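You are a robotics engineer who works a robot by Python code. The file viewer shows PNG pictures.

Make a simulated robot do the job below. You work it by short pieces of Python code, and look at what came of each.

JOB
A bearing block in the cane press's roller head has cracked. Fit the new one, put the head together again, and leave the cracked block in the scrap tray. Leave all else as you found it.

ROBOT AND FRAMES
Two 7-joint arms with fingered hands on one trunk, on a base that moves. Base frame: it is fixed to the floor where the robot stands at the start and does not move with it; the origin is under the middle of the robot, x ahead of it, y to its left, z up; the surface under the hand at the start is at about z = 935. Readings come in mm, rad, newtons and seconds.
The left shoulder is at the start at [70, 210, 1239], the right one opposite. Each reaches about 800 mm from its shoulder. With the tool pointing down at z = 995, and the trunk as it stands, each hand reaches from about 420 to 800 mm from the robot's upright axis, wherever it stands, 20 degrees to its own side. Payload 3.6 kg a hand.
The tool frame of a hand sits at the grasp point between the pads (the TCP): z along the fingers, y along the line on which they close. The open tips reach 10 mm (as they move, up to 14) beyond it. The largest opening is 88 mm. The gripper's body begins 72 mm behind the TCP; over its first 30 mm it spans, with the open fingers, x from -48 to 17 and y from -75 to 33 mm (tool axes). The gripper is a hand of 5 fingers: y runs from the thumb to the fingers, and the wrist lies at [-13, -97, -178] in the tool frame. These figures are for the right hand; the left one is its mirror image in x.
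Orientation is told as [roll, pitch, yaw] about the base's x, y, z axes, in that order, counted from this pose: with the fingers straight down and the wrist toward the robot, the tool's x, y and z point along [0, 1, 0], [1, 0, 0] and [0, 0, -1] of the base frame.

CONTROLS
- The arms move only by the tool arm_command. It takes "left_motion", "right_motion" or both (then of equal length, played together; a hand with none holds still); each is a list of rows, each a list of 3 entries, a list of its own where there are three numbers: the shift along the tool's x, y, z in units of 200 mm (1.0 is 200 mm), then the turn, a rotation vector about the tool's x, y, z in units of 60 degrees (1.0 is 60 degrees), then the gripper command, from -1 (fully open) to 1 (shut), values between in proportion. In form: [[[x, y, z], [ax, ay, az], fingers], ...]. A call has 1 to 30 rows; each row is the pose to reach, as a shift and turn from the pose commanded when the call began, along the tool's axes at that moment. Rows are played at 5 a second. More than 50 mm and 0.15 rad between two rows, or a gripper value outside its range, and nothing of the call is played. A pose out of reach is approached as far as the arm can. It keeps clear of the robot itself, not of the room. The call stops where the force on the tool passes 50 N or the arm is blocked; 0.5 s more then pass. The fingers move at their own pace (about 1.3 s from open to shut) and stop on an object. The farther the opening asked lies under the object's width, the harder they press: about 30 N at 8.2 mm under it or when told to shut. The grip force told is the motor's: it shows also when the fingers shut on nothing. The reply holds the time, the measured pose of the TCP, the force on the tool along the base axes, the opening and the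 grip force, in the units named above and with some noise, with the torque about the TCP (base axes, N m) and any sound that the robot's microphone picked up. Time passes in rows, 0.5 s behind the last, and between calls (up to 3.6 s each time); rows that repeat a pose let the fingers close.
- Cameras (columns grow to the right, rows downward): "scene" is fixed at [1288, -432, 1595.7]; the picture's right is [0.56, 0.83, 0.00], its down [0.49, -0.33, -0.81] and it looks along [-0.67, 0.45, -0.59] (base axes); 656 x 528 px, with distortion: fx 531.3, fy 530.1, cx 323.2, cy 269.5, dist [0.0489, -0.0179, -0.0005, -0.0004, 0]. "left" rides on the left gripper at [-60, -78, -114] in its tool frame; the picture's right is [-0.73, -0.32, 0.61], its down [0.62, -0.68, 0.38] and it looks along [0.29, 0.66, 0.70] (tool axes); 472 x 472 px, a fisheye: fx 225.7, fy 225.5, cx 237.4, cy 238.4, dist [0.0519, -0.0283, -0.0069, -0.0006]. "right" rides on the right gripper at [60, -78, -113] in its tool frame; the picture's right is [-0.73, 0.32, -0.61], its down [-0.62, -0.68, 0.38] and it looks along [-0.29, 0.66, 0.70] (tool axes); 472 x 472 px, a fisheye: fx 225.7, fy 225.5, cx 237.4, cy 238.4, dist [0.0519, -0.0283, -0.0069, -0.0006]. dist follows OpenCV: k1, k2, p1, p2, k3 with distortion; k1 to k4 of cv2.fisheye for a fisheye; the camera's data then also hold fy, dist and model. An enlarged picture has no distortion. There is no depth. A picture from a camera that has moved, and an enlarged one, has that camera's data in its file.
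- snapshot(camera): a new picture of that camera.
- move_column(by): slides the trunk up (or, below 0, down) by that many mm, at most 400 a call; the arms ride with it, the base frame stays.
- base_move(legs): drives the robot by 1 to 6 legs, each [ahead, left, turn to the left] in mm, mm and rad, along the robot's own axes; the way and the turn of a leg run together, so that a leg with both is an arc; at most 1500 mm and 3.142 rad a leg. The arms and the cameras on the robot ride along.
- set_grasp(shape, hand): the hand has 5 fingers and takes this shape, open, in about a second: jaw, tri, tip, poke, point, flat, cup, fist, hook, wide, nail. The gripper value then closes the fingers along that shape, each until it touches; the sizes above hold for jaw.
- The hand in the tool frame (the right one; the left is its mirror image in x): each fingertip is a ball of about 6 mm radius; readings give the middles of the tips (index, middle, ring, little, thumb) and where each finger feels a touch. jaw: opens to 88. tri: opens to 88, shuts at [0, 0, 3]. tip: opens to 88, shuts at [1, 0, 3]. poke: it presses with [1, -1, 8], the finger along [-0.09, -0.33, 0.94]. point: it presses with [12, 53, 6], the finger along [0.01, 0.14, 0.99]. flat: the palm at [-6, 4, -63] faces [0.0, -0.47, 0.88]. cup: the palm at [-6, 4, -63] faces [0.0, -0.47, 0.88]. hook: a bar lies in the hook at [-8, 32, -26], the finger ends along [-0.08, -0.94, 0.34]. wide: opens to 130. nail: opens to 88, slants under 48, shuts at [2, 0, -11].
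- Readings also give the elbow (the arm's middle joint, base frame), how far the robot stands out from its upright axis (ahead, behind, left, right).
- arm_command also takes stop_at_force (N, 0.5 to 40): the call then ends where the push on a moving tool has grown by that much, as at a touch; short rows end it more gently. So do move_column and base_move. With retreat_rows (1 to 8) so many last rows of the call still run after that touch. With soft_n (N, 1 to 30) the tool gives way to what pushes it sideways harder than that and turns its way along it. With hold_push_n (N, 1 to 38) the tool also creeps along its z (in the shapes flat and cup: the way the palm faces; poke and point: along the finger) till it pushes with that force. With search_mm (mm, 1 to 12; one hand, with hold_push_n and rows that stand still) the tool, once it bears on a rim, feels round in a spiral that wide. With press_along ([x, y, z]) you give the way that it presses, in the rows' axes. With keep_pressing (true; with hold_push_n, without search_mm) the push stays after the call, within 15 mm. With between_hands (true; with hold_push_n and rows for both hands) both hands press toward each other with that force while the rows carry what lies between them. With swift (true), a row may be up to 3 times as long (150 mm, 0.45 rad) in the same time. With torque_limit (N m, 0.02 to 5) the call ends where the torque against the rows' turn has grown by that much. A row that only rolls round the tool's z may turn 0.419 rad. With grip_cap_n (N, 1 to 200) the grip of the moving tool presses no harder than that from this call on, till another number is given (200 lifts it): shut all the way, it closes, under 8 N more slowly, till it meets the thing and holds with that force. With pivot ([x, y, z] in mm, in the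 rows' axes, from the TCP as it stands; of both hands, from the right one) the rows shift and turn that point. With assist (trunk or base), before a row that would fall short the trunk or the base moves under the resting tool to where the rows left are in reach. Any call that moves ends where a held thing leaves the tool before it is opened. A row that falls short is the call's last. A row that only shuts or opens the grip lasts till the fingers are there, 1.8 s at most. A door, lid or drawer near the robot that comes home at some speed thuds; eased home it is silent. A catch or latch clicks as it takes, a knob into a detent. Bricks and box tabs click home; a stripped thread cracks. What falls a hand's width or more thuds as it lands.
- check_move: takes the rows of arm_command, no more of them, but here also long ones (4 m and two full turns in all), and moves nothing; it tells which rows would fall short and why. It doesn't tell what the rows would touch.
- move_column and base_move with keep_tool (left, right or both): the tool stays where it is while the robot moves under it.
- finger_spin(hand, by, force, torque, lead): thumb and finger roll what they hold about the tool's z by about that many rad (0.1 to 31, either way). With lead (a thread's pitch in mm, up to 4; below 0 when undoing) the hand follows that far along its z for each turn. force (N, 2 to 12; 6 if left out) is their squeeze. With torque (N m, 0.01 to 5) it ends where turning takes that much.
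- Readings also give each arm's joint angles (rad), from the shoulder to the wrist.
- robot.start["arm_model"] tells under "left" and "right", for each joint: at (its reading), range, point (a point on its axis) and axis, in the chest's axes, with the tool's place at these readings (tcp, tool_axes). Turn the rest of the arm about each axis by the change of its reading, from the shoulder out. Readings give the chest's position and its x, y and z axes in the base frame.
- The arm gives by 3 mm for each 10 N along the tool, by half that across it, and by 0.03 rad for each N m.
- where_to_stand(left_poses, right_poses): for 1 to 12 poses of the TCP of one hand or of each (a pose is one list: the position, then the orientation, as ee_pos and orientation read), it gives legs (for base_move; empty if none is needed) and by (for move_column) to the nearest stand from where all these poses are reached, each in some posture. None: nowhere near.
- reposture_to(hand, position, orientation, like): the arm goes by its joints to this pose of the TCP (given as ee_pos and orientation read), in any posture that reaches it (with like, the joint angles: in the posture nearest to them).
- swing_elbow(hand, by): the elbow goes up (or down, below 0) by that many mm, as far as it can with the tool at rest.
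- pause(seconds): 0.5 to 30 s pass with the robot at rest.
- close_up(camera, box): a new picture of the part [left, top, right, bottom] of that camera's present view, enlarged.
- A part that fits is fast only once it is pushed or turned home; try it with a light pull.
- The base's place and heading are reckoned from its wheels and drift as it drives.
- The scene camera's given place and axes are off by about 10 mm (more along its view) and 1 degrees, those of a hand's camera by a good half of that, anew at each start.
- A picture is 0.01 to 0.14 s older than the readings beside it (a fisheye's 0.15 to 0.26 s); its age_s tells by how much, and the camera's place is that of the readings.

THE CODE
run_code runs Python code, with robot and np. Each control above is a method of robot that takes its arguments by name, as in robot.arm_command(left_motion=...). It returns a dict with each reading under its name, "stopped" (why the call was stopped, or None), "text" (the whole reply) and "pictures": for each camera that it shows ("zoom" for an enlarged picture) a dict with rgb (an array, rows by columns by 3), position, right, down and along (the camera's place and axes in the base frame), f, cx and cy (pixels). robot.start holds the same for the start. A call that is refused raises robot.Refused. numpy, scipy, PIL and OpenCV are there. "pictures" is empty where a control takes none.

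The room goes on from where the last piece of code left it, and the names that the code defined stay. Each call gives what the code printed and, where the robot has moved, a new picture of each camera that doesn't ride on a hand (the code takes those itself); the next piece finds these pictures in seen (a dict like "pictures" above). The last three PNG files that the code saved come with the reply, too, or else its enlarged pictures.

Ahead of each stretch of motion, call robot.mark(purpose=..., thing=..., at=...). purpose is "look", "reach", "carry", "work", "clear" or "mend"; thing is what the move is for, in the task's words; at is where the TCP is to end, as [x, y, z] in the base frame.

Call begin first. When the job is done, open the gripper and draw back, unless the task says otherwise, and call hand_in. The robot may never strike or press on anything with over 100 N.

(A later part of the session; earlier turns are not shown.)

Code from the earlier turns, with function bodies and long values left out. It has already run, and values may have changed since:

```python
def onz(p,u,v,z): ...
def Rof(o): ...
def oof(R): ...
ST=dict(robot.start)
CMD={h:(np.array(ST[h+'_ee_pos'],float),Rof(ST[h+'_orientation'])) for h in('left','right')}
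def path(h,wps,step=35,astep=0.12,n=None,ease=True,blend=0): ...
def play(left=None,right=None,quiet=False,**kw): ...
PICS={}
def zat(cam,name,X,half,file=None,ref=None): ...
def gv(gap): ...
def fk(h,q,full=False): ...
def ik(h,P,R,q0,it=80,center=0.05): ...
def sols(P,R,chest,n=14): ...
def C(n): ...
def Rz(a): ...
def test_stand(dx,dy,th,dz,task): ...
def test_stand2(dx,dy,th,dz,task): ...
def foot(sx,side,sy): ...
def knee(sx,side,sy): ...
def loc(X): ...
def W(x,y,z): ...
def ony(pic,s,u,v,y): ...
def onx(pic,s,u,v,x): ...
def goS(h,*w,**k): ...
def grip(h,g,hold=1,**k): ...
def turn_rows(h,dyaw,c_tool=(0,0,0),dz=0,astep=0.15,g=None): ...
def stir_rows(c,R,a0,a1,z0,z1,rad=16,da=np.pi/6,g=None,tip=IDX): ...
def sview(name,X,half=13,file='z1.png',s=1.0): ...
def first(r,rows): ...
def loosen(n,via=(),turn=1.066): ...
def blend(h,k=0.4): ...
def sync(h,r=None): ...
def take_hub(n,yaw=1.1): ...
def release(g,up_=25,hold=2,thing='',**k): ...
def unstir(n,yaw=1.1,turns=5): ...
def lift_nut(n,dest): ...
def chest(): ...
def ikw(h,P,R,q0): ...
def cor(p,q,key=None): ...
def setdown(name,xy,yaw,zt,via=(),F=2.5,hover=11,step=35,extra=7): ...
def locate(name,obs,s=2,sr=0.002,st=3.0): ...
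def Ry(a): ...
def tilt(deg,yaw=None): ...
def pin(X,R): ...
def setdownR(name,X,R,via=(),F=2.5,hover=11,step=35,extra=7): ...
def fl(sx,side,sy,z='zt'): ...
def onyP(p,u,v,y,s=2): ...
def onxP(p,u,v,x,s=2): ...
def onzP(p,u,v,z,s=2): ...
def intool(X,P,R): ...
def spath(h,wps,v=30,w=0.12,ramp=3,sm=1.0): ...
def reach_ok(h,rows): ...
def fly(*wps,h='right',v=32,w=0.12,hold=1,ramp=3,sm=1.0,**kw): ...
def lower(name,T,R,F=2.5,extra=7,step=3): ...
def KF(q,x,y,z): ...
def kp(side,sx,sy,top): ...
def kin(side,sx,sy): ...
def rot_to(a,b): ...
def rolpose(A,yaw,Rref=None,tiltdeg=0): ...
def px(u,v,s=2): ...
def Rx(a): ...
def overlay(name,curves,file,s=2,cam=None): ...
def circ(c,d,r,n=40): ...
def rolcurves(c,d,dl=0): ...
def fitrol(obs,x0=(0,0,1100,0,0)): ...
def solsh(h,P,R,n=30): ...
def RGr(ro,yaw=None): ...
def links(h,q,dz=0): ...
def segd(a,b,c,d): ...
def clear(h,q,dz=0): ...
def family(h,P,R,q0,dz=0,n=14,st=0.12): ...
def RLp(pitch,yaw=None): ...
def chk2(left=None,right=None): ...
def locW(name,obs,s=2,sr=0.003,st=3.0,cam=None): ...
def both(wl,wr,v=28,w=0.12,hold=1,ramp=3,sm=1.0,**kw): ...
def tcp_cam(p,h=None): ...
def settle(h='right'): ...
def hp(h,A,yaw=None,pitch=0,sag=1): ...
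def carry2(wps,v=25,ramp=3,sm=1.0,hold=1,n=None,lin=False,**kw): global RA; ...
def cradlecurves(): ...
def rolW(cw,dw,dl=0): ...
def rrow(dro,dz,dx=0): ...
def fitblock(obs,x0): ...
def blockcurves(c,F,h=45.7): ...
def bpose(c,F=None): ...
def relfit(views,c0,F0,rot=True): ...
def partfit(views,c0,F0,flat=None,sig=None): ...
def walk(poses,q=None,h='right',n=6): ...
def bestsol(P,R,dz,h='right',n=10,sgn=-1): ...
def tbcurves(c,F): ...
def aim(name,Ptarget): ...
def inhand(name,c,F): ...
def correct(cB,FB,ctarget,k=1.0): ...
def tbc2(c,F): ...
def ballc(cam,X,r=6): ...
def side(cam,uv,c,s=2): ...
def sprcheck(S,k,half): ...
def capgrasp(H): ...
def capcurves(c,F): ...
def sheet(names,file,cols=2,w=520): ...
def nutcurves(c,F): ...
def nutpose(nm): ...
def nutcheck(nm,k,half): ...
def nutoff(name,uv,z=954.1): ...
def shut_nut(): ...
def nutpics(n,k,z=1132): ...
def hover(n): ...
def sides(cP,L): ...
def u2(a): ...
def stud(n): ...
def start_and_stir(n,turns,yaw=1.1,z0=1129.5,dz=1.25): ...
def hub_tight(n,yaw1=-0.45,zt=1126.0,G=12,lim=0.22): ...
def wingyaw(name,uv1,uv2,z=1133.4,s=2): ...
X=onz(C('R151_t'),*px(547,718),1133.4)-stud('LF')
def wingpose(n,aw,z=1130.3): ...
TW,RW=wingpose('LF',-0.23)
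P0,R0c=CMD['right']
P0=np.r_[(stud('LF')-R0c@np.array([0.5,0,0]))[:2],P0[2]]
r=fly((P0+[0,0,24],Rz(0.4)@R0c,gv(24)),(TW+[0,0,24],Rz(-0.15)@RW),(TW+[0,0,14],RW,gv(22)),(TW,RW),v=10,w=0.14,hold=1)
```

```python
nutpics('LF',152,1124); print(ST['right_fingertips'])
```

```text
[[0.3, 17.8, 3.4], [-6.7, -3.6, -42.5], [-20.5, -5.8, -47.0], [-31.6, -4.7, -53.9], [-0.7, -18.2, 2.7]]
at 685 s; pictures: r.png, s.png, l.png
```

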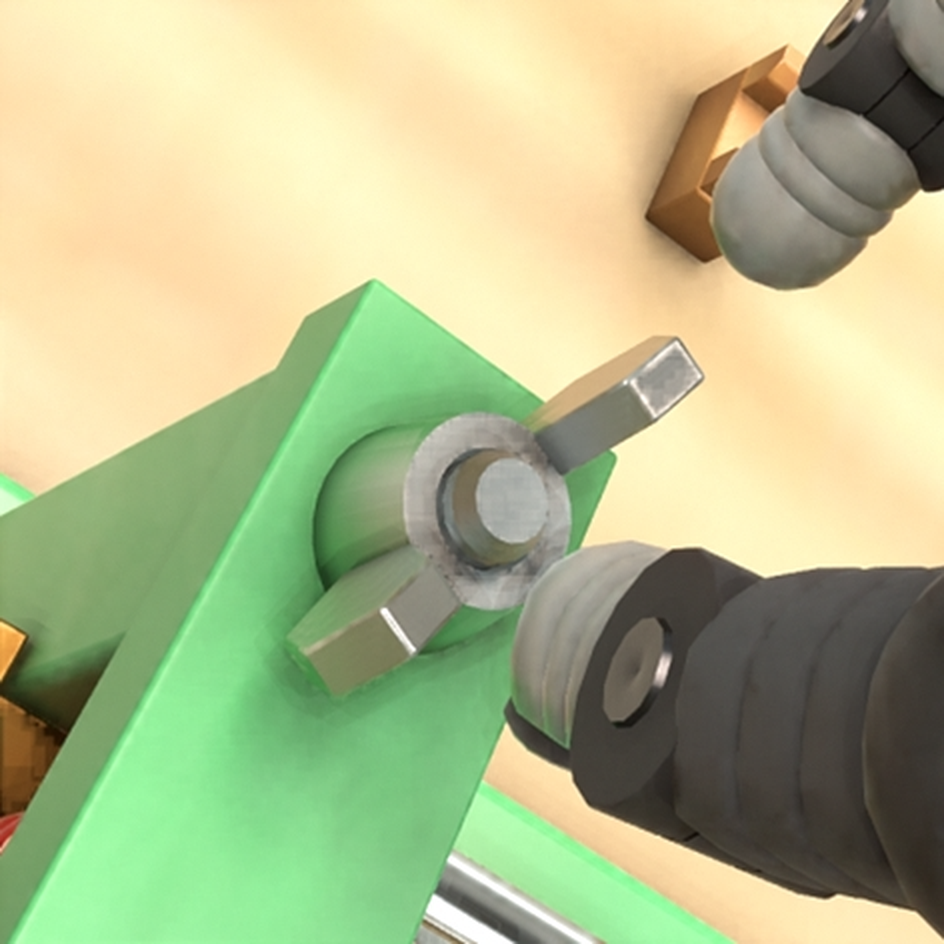

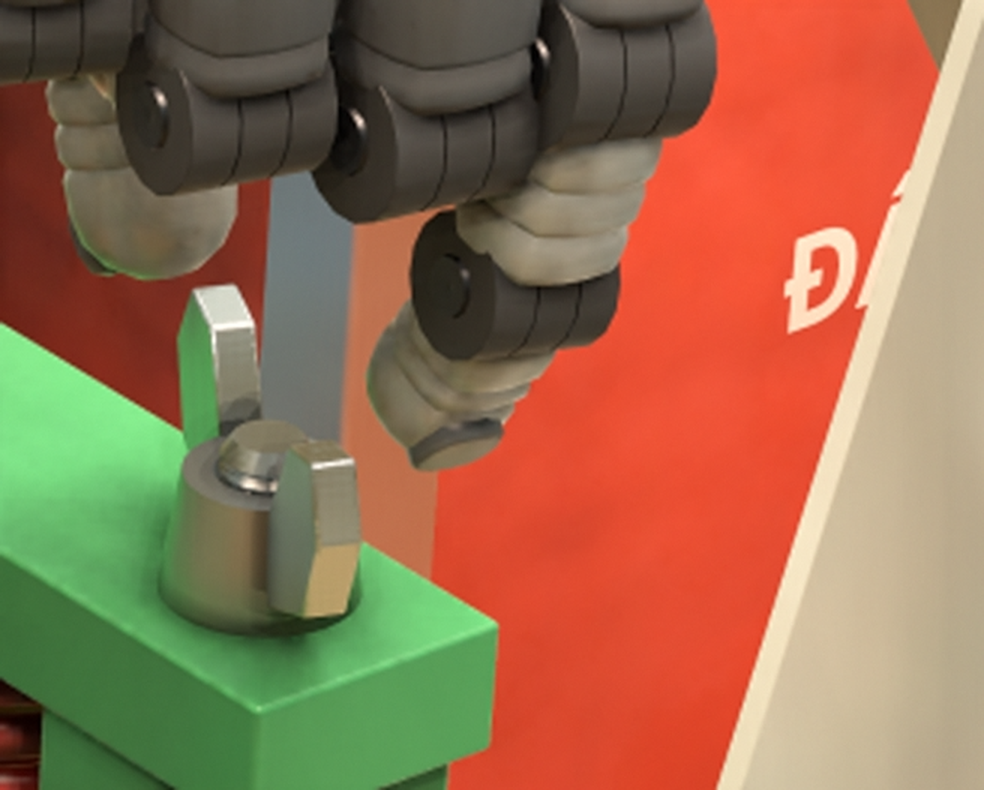

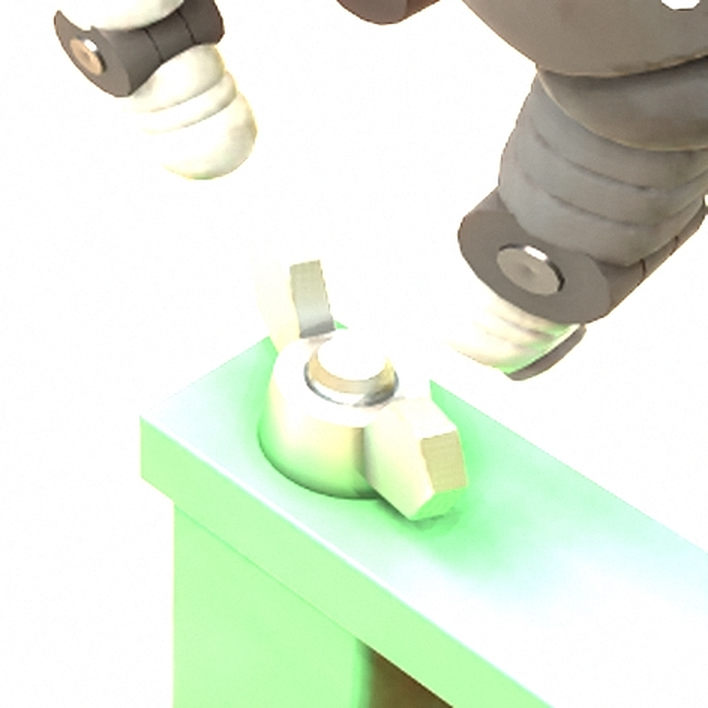

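```python
aw=wingyaw('R152_t',(664,379),(421,610)); print(aw,wingyaw('S_n152',(325,453),(221,304),s=1.5))
TW,RW=wingpose('LF',aw,1129.8); settle('right'); P0,R0c=CMD['right']
robot.mark(purpose='reach',thing='wing nut',at=TW.tolist())
r=fly((P0+[1,0,3],Rz(0.12)@R0c,gv(24)),(TW+[0,0,20],Rz(-0.15)@RW),(TW+[0,0,13],RW,gv(22)),(TW,RW),v=10,w=0.14,hold=1)
nutpics('LF',153,1124); print(r['right_fingertips'],TW,tcp_cam(PICS['R153_t'])[0])
```

```text
-0.3662065502378372 -0.3489886876473728
t=688.6 stopped=None
 right pos [603.8, 162.5, 1130.3] ori [-0.006, -0.001, 1.2] F [-0.1, -0.2, 0.2] T [-0.01, 0.03, 0.0] gap 22.0 gf 0.0
 right joints allow a turn about the tool's z of: [1.745, -1.047]
 stops so far: 1, the hardest at 58 N
[[-0.3, 16.7, 3.3], [-7.4, -3.6, -39.2], [-20.9, -6.1, -46.5], [-31.8, -7.3, -52.2], [0.3, -17.1, 2.7]] [ 604.24  162.27 1129.8 ] [ 604.01  161.87 1131.36]
at 689 s; pictures: scene, r.png, s.png, l.png
```

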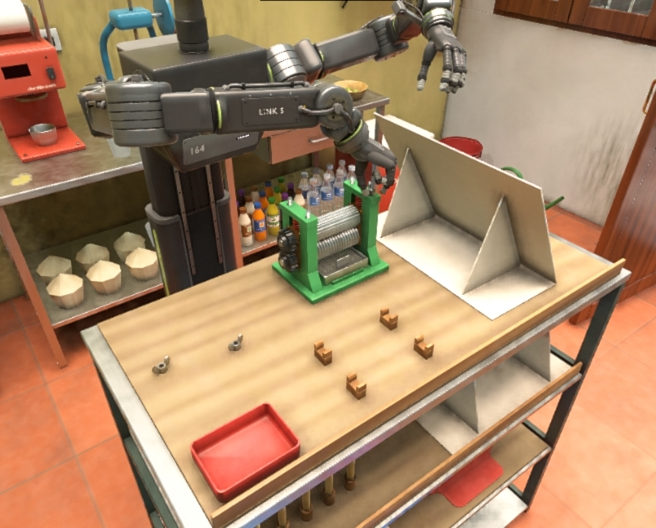

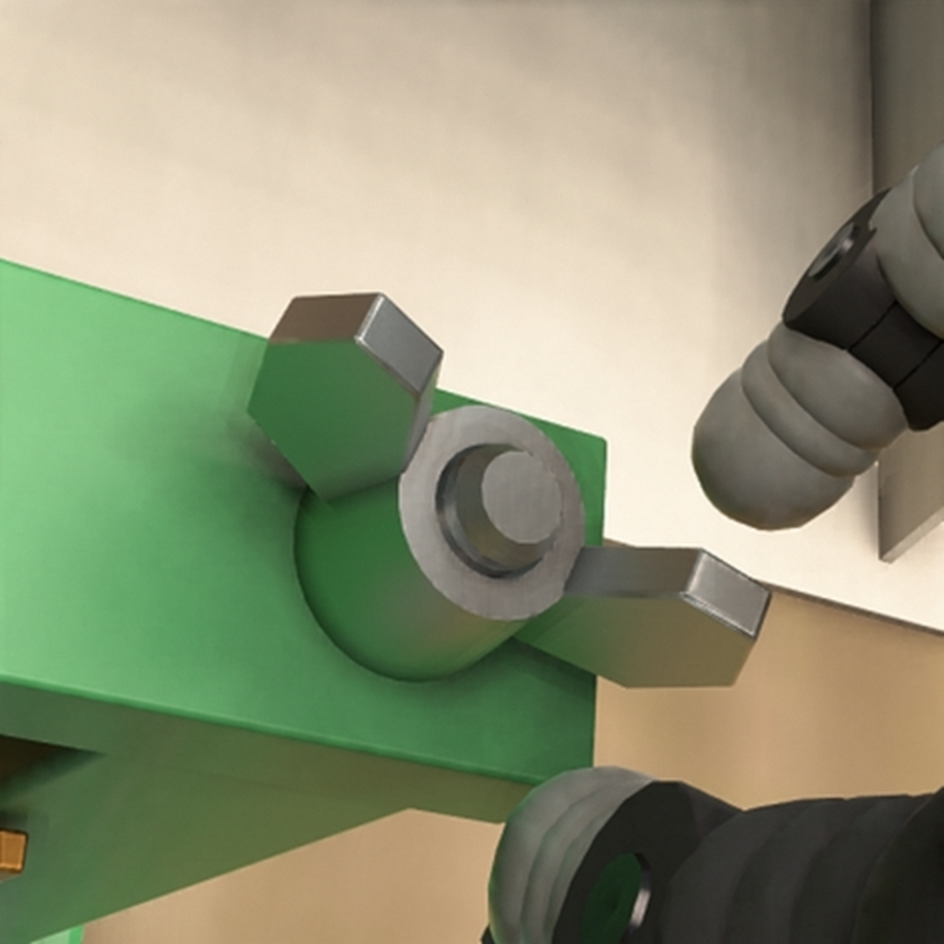

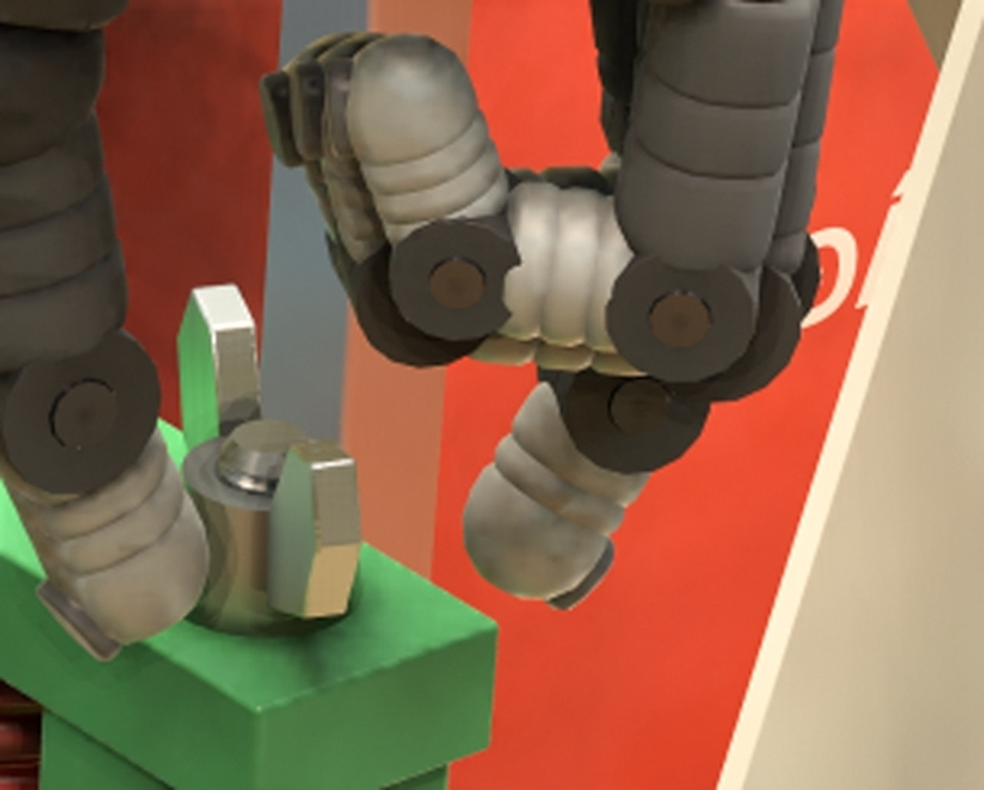

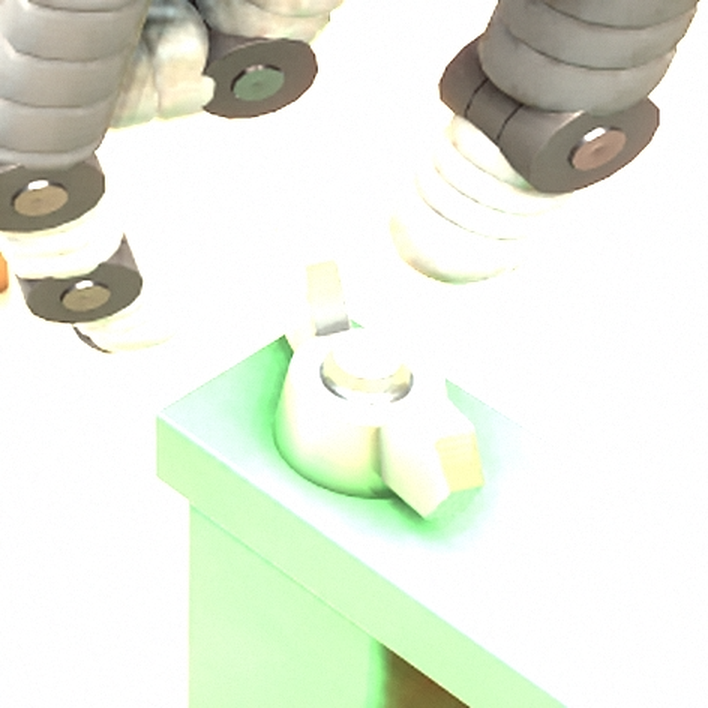

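```python
def wing_turn(n,dyaw,F=14,dz=-1.5):
    P0,R0c=CMD['right']; P0=P0+[0,0,dz]
    robot.mark(purpose='work',thing='wing nut',at=P0.tolist())
    r=play(right=[(P0,R0c,gv(14)),(P0,R0c,gv(5)),(P0,R0c,1),(P0,R0c,1)],grip_cap_n=25); print(r['right_fingertips'])
    rows=turn_rows('right',dyaw,(14.6,0,0),dz=-0.1,astep=0.09); assert 'every row' in first(None,rows)
    r=play(right=rows,stop_at_force=F); print(r['right_fingertips']); return r
r=wing_turn('LF',-1.5)
nutpics('LF',154,1124)
```

```text
t=690.7 stopped=None
 right pos [603.5, 164.1, 1130.3] ori [-0.006, -0.001, 1.199] F [-0.2, 0.3, 0.7] T [0.01, 0.03, -0.04] gap 5.3 gf 24.6
 left_mean force: [0.19, -0.25, -0.17]
 right_mean force: [-0.14, -0.1, 0.01]
 right_touch: [[1.9, 1.0, 1.5], None, None, None, [0.1, -3.6, 1.5]]
 right joints allow a turn about the tool's z of: [1.745, -1.047]
 stops so far: 1, the hardest at 58 N
[[2.3, 4.5, 2.6], [-6.6, -3.7, -48.8], [-21.2, -5.2, -54.4], [-30.8, -6.2, -58.1], [0.5, -5.8, 0.4]]
t=693.5 stopped=stopped in row 11 (right hand): the force on the tool changed by as much as was asked; the commanded pose now lies on the row's line, as far along as the tool got
 right pos [598.6, 159.4, 1129.8] ori [0.006, -0.006, 0.395] F [4.8, 5.7, -0.3] T [0.07, -0.04, 0.01] gap 4.3 gf 24.8
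 right_touch: [[0.7, 3.1, 2.5], None, None, None, [-0.5, -1.1, 0.3]]
 right joints allow a turn about the tool's z of: [0.873, -1.92]
 stops so far: 1, the hardest at 58 N
 stopped in row 11 (right hand): the force on the tool changed by as much as was asked; the commanded pose now lies on the row's line, as far along as the tool got
[[1.8, 4.7, 2.8], [-6.4, -1.5, -49.1], [-21.3, -4.0, -55.3], [-30.3, -3.5, -59.7], [-2.1, -4.6, 0.1]]
at 694 s; pictures: scene, r.png, s.png, l.png
```

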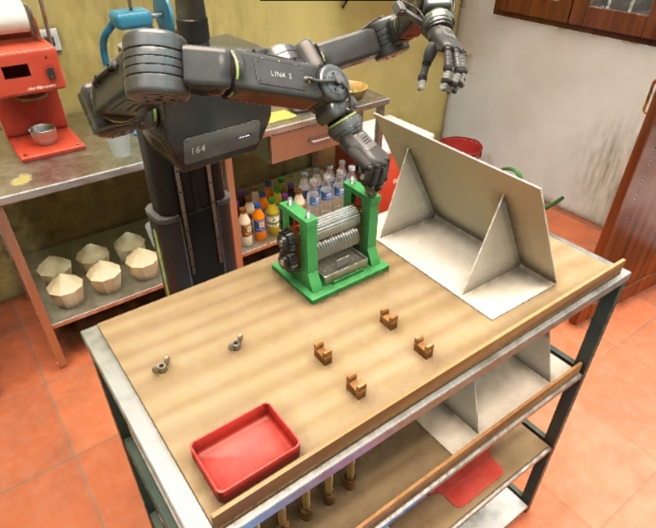

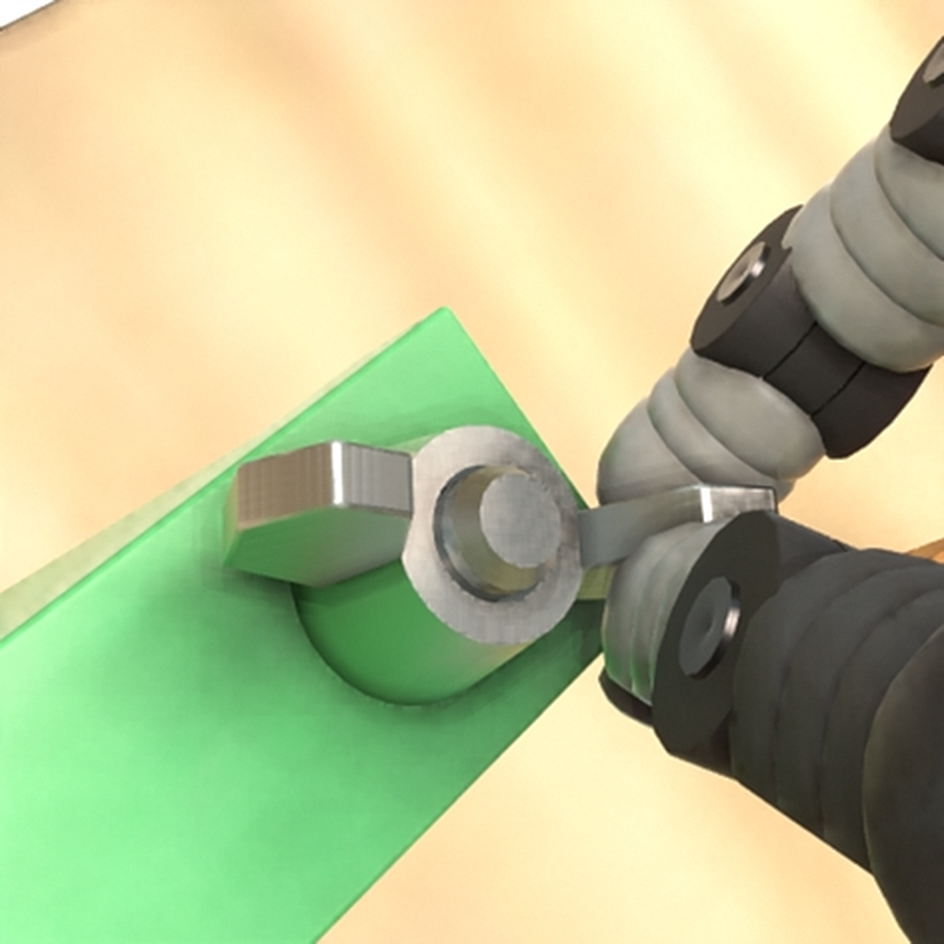

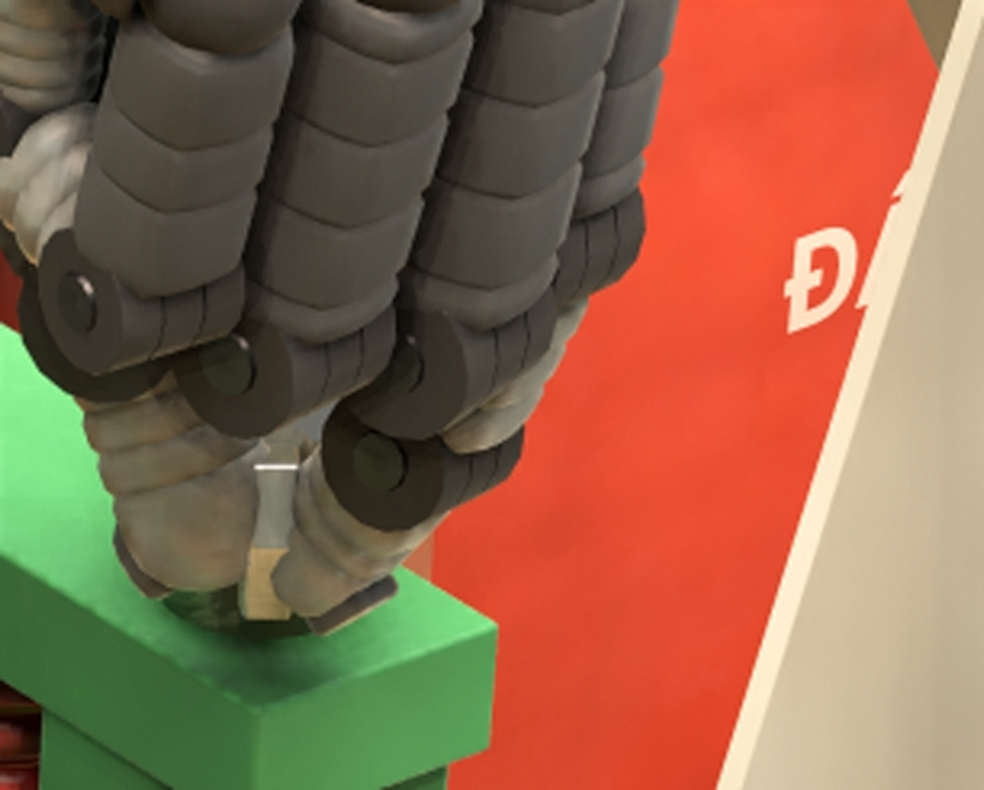

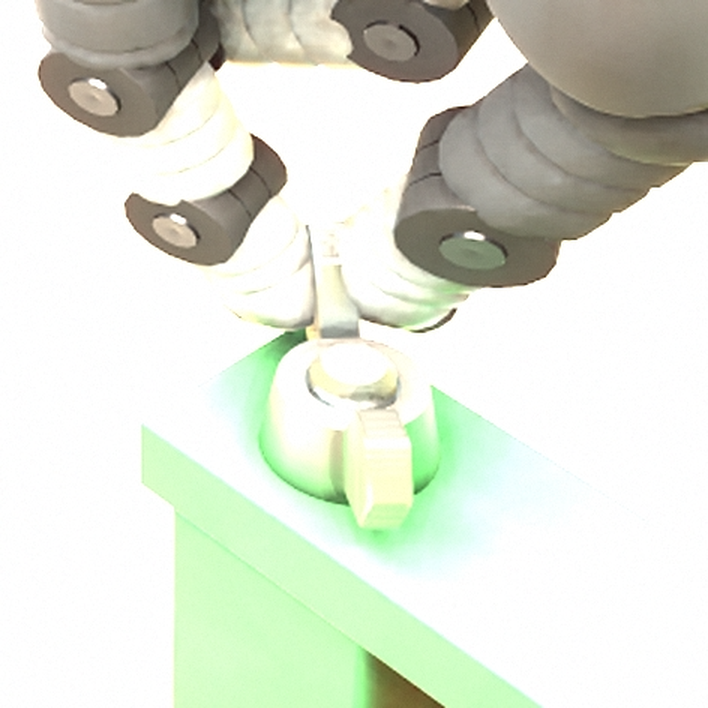

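```python
a0=wingyaw('R154_t',(738,502),(375,478)); print('wing',a0)
zat('left','L154_z',W(30,75.1,1122),8)
sync('right'); P0,R0c=CMD['right']; s=stud('LF'); ct=R0c.T@(np.r_[s[:2],P0[2]]-P0); print(ct)
r=play(right=turn_rows('right',-0.45,ct,astep=0.05),stop_at_force=12); print(r['right_fingertips'])
nutpics('LF',155,1124)
```

```text
wing -0.6202840988728567
[11.13 -3.34  0.05]
t=695.9 stopped=None
 right pos [596.6, 157.9, 1128.9] ori [0.011, -0.013, -0.051] F [10.5, 8.6, 0.8] T [0.08, -0.08, 0.1] gap 3.7 gf 25.0
 right_touch: [[0.6, 3.5, 3.5], None, None, None, [-0.8, -0.9, -0.4]]
 right joints allow a turn about the tool's z of: [0.524, -2.443]
 stops so far: 1, the hardest at 58 N
[[1.8, 4.7, 2.8], [-6.4, -1.5, -49.1], [-21.3, -4.0, -55.3], [-30.3, -3.5, -59.7], [-2.8, -3.3, 0.3]]
at 696 s; pictures: scene, r.png, s.png, l.png
```

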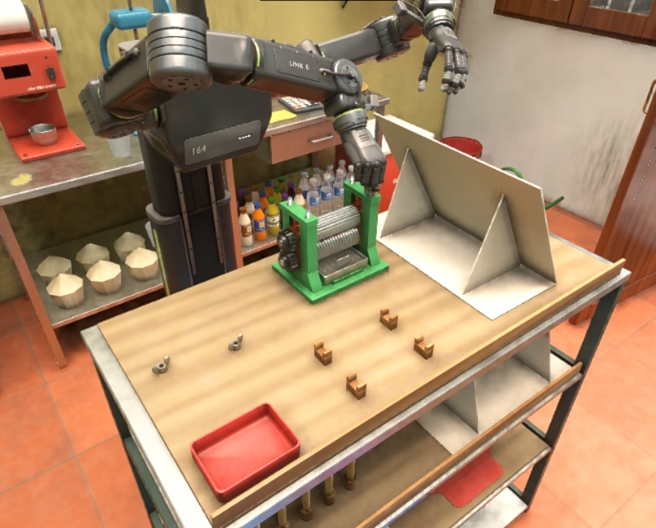

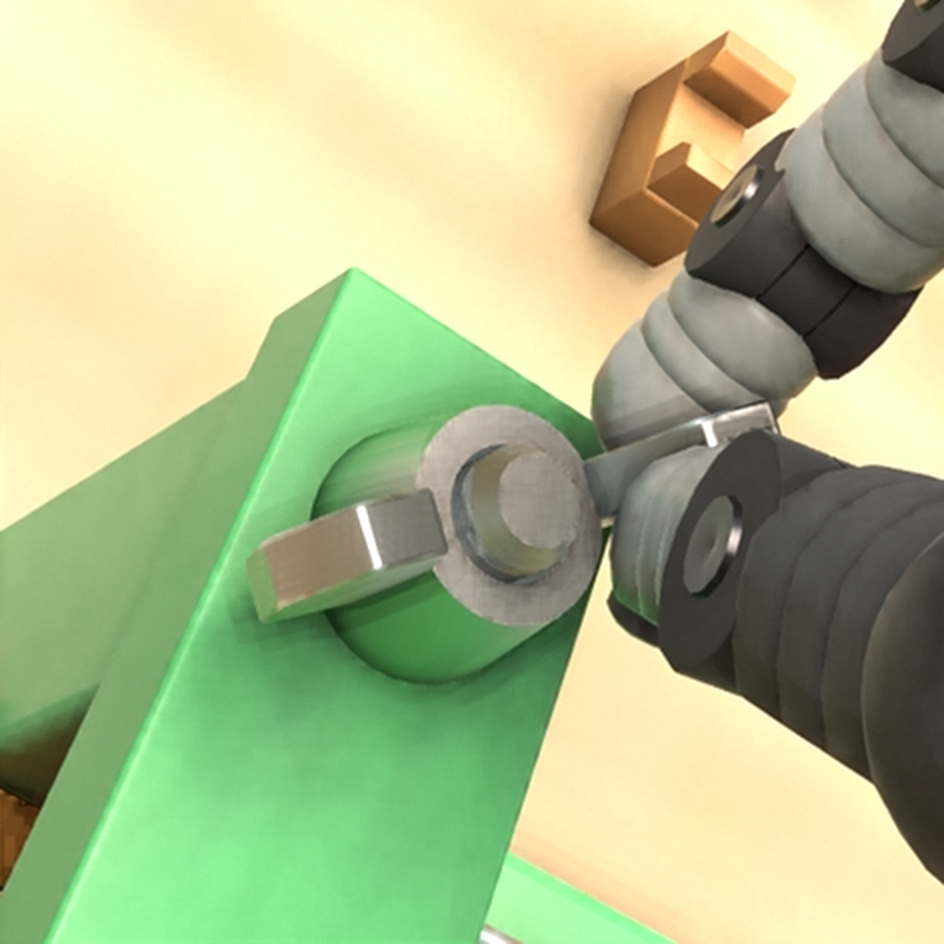

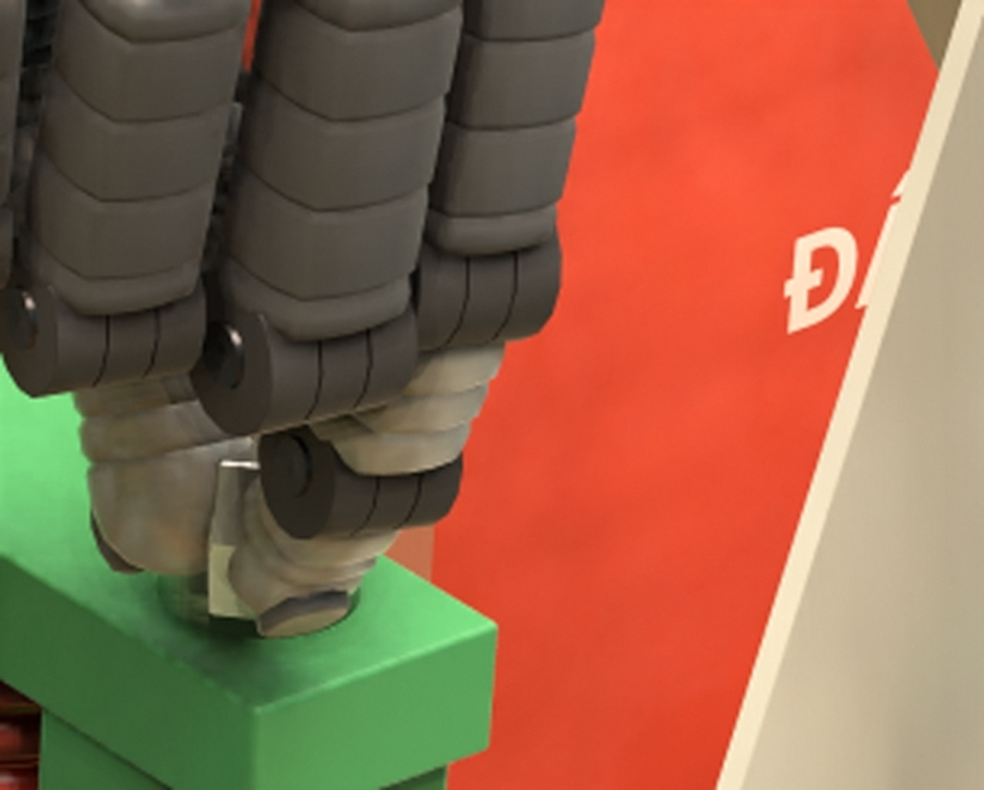

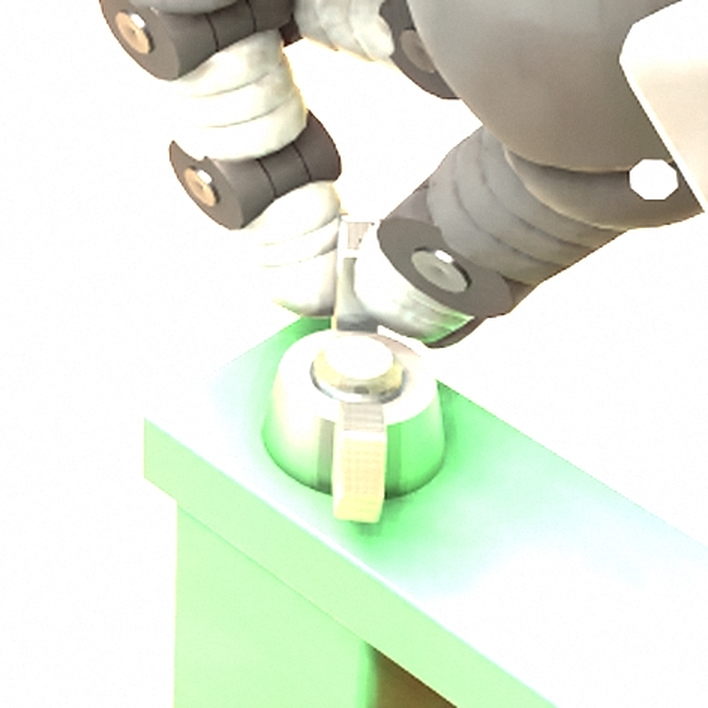

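```python
aw=wingyaw('R155_t',(738,422),(405,528)); print('wing',aw)
def tight_rows(n,a0,a1,lead=4.5,z=1128.6,da=0.06,r=14.9):
    s=stud(n); out=[]; N=int(np.ceil((a0-a1)/da))
    for k in range(1,N+4):
        a=a0-(a0-a1)*min(1,max(0,k-3)/N); R=Rof([0,0,a+np.pi/2]); L=lead*min(1,k/4)
        out.append((s+[0,0,z]+r*u2(a)+L*u2(a-np.pi/2),R,1))
    return out
sync('right'); P0,R0c=CMD['right']
TW,RW=wingpose('LF',aw,1128.6)
robot.mark(purpose='work',thing='wing nut',at=wingpose('LF',-1.5,1128.6)[0].tolist())
F_=np.array(ST['right_force']); P1=P0+F_*0.15
play(right=[(P1,Rz(0.1)@R0c,gv(10)),(P1,Rz(0.2)@R0c,gv(18))]+path('right',[(TW,RW,gv(20))],n=6,ease=False)[2:]+[(TW,RW,gv(20))],grip_cap_n=25)
nutpics('LF',156,1124); print(ST['right_fingertips'],TW,tcp_cam(PICS['R156_t'])[0])
```

```text
wing -0.7846198525281469
t=697.8 stopped=None
 right pos [599.3, 156.1, 1131.0] ori [-0.005, 0.005, 0.776] F [-0.6, 0.0, 0.1] T [0.02, 0.0, 0.01] gap 17.3 gf 0.1
 right joints allow a turn about the tool's z of: [1.222, -1.571]
 stops so far: 1, the hardest at 58 N
[[-0.1, 16.1, 3.5], [-6.5, -3.8, -39.8], [-20.8, -6.1, -47.1], [-30.6, -7.1, -51.8], [-0.7, -17.1, 2.7]] [ 600.92  157.14 1128.6 ] [ 600.07  156.11 1128.67]
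at 698 s; pictures: scene, r.png, s.png, l.png
```

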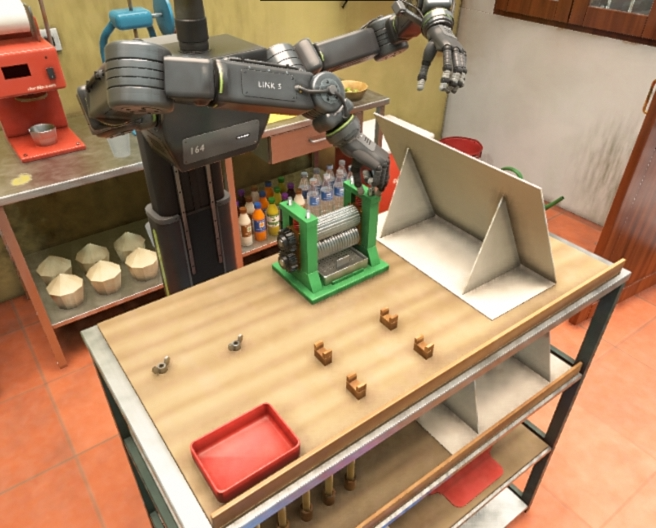

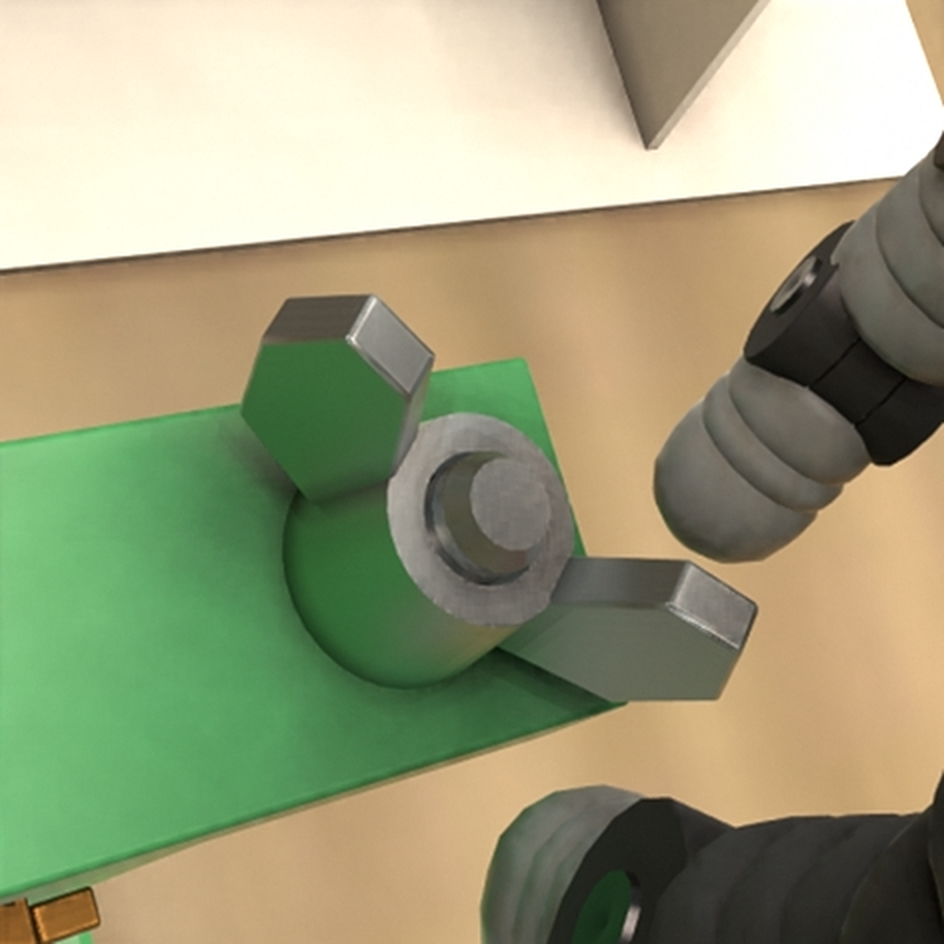

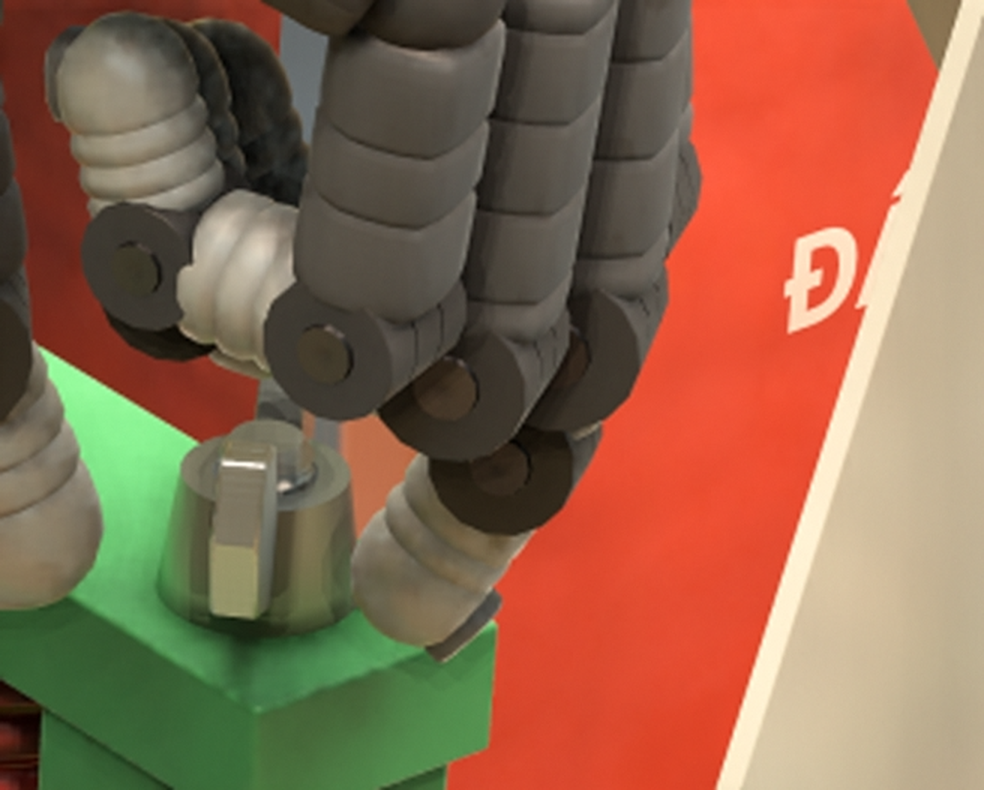

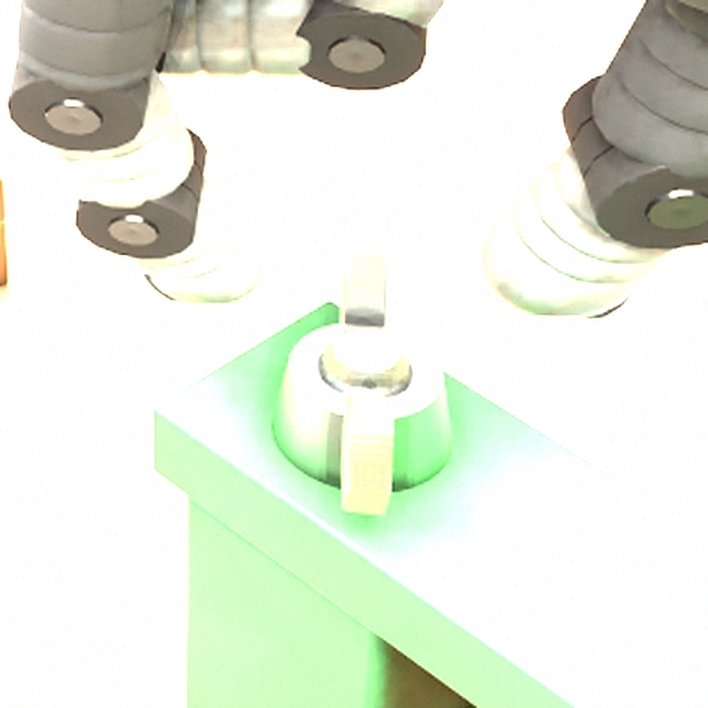

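```python
P0,R0c=CMD['right']
r=play(right=[(P0,R0c,gv(12)),(P0,R0c,gv(4)),(P0,R0c,1),(P0,R0c,1)],grip_cap_n=25,quiet=True)
r=play(right=tight_rows('LF',aw,-1.6,lead=5),stop_at_force=22); print(r['right_fingertips']); print(r['text'][-400:])
nutpics('LF',157,1124)
```

```text
t=703.3 stopped=None
 right pos [588.1, 155.1, 1131.5] ori [-0.004, 0.001, -0.027] F [18.5, 10.7, -0.4] T [0.05, -0.12, 0.1] gap 8.5 gf 24.6
 right_touch: [[1.2, 9.9, 3.1], None, None, None, [0.8, 4.9, -2.5]]
 right joints allow a turn about the tool's z of: [0.524, -2.443]
 stops so far: 1, the hardest at 58 N
[[2.8, 10.5, 2.9], [-6.6, -2.0, -49.2], [-21.4, -3.8, -54.5], [-30.9, -5.0, -59.2], [-2.0, 2.5, -1.4]]
.819]
right_elbow: [456.8, -138.4, 1402.2]
right joints allow a turn about the tool's z of: [0.524, -2.443]
trunk travel left (down, up): [-775.0, 165.0]
robot x, y, heading: [109.2, 7.0, 0.097]
stands out: [525.0, 267.0, 583.0, 267.0]
chest position: [120.9, 12.5, 1239.2]
chest axes: [[0.9953, 0.0963, -0.0075], [-0.0963, 0.9953, -0.0044], [0.007, 0.0051, 1.0]]
stops so far: 1, the hardest at 58 N
at 703 s; pictures: scene, r.png, s.png, l.png
```

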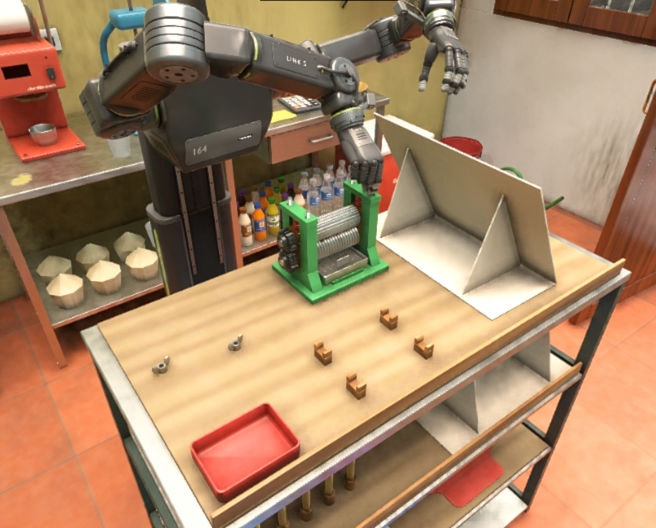

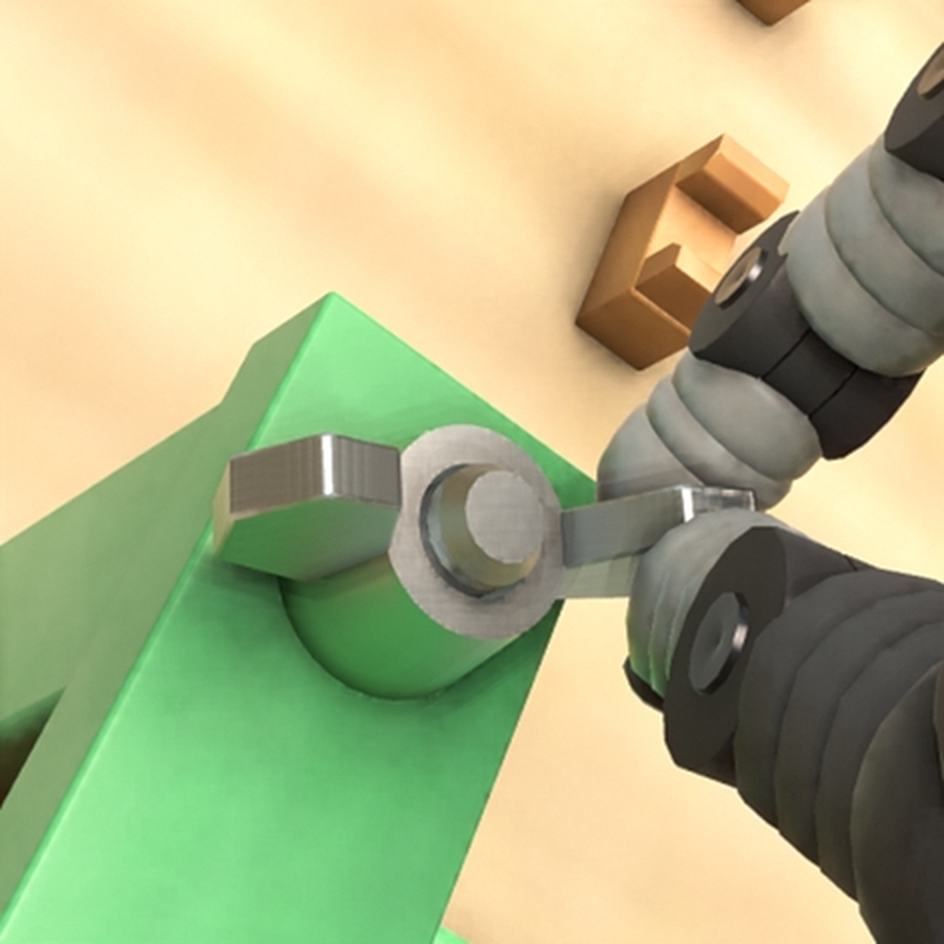

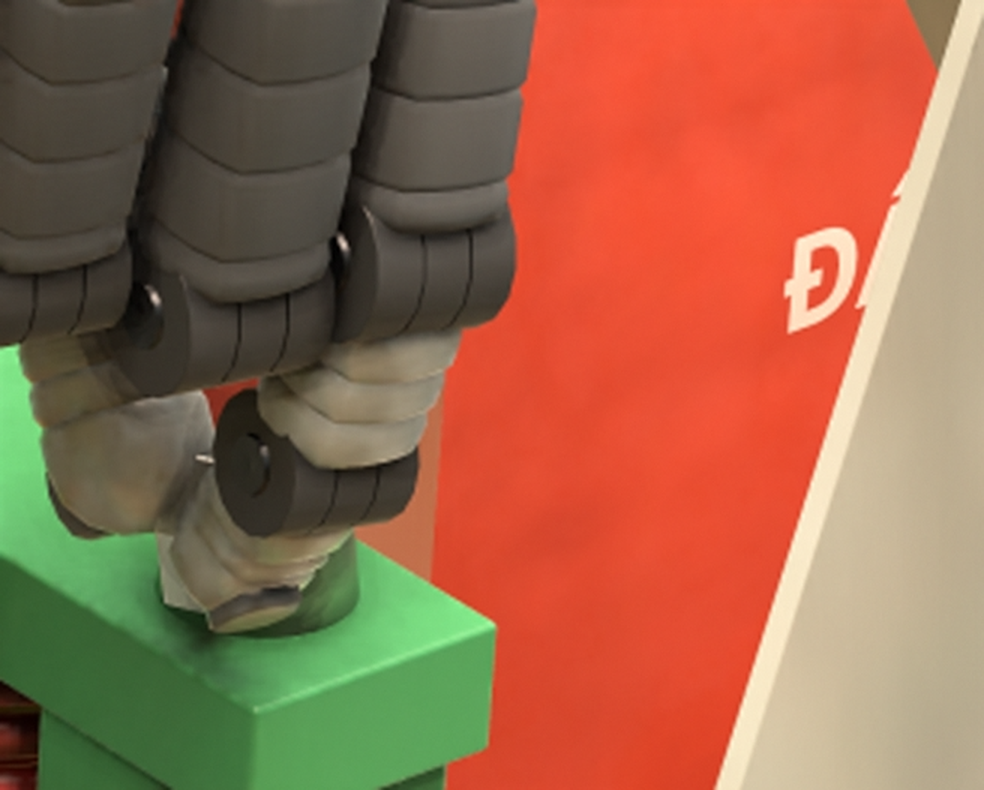

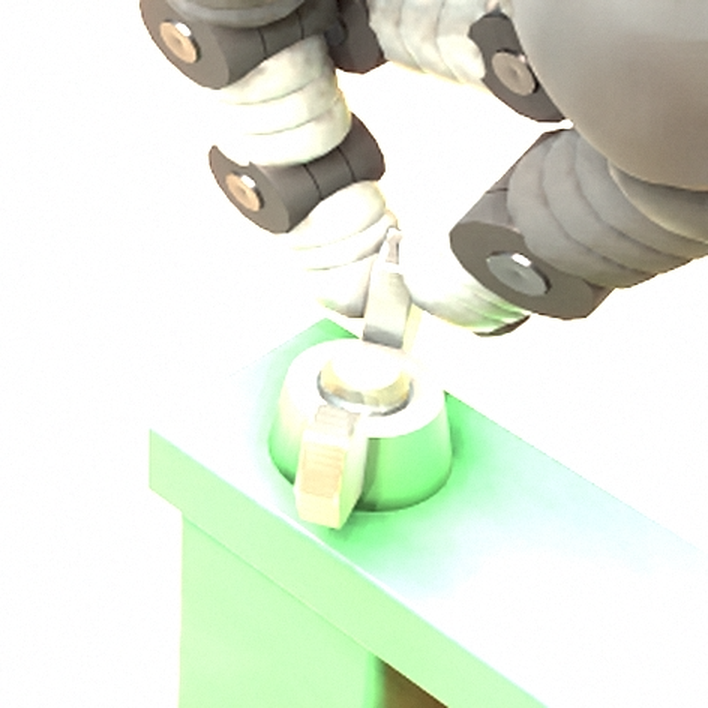

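```python
aw=wingyaw('R157_t',(718,503),(362,470)); print('wing',aw)
robot.mark(purpose='work',thing='wing nut',at=wingpose('LF',aw,1128.6)[0].tolist())
TW,RW=wingpose('LF',aw,1128.6)
r=play(right=path('right',[(TW,RW,1)],n=5)+[(TW,RW,1)])
zat('left','L158_a',W(30,75.1,1124),15); zat('scene','S_a158',W(30,75.1,1124),14)
r=play(right=[(TW+L*u2(aw+np.pi/2),RW,1) for L in np.arange(1,10.1,1)],stop_at_force=15); print(r['right_fingertips'])
nutpics('LF',158,1124)
```

```text
wing -1.0445740370227812
t=704.9 stopped=None
 right pos [592.9, 152.3, 1131.0] ori [0.0, 0.007, 0.522] F [-2.1, -0.2, 2.5] T [0.03, -0.03, -0.05] gap 8.2 gf 25.5
 right_touch: [[1.1, 5.5, 2.3], None, None, None, [0.6, 1.3, -0.4]]
 right joints allow a turn about the tool's z of: [1.047, -1.745]
 stops so far: 1, the hardest at 58 N
t=706.7 stopped=stopped in row 6 (right hand): the force on the tool changed by as much as was asked; the commanded pose now lies on the row's line, as far along as the tool got
 right pos [597.1, 156.2, 1131.4] ori [-0.003, -0.005, 0.523] F [-10.7, -5.3, 5.0] T [-0.05, 0.0, -0.05] gap 7.2 gf 25.3
 right_touch: [[0.7, -0.3, 0.5], None, None, None, [-1.6, -3.8, 1.1]]
 right joints allow a turn about the tool's z of: [1.047, -1.745]
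 stops so far: 1, the hardest at 58 N
 stopped in row 6 (right hand): the force on the tool changed by as much as was asked; the commanded pose now lies on the row's line, as far along as the tool got
[[2.6, 3.0, 0.6], [-6.6, -2.0, -50.0], [-21.4, -3.8, -54.5], [-30.9, -5.0, -59.2], [-1.2, -7.0, 0.6]]
at 707 s; pictures: scene, r.png, s.png, l.png
```

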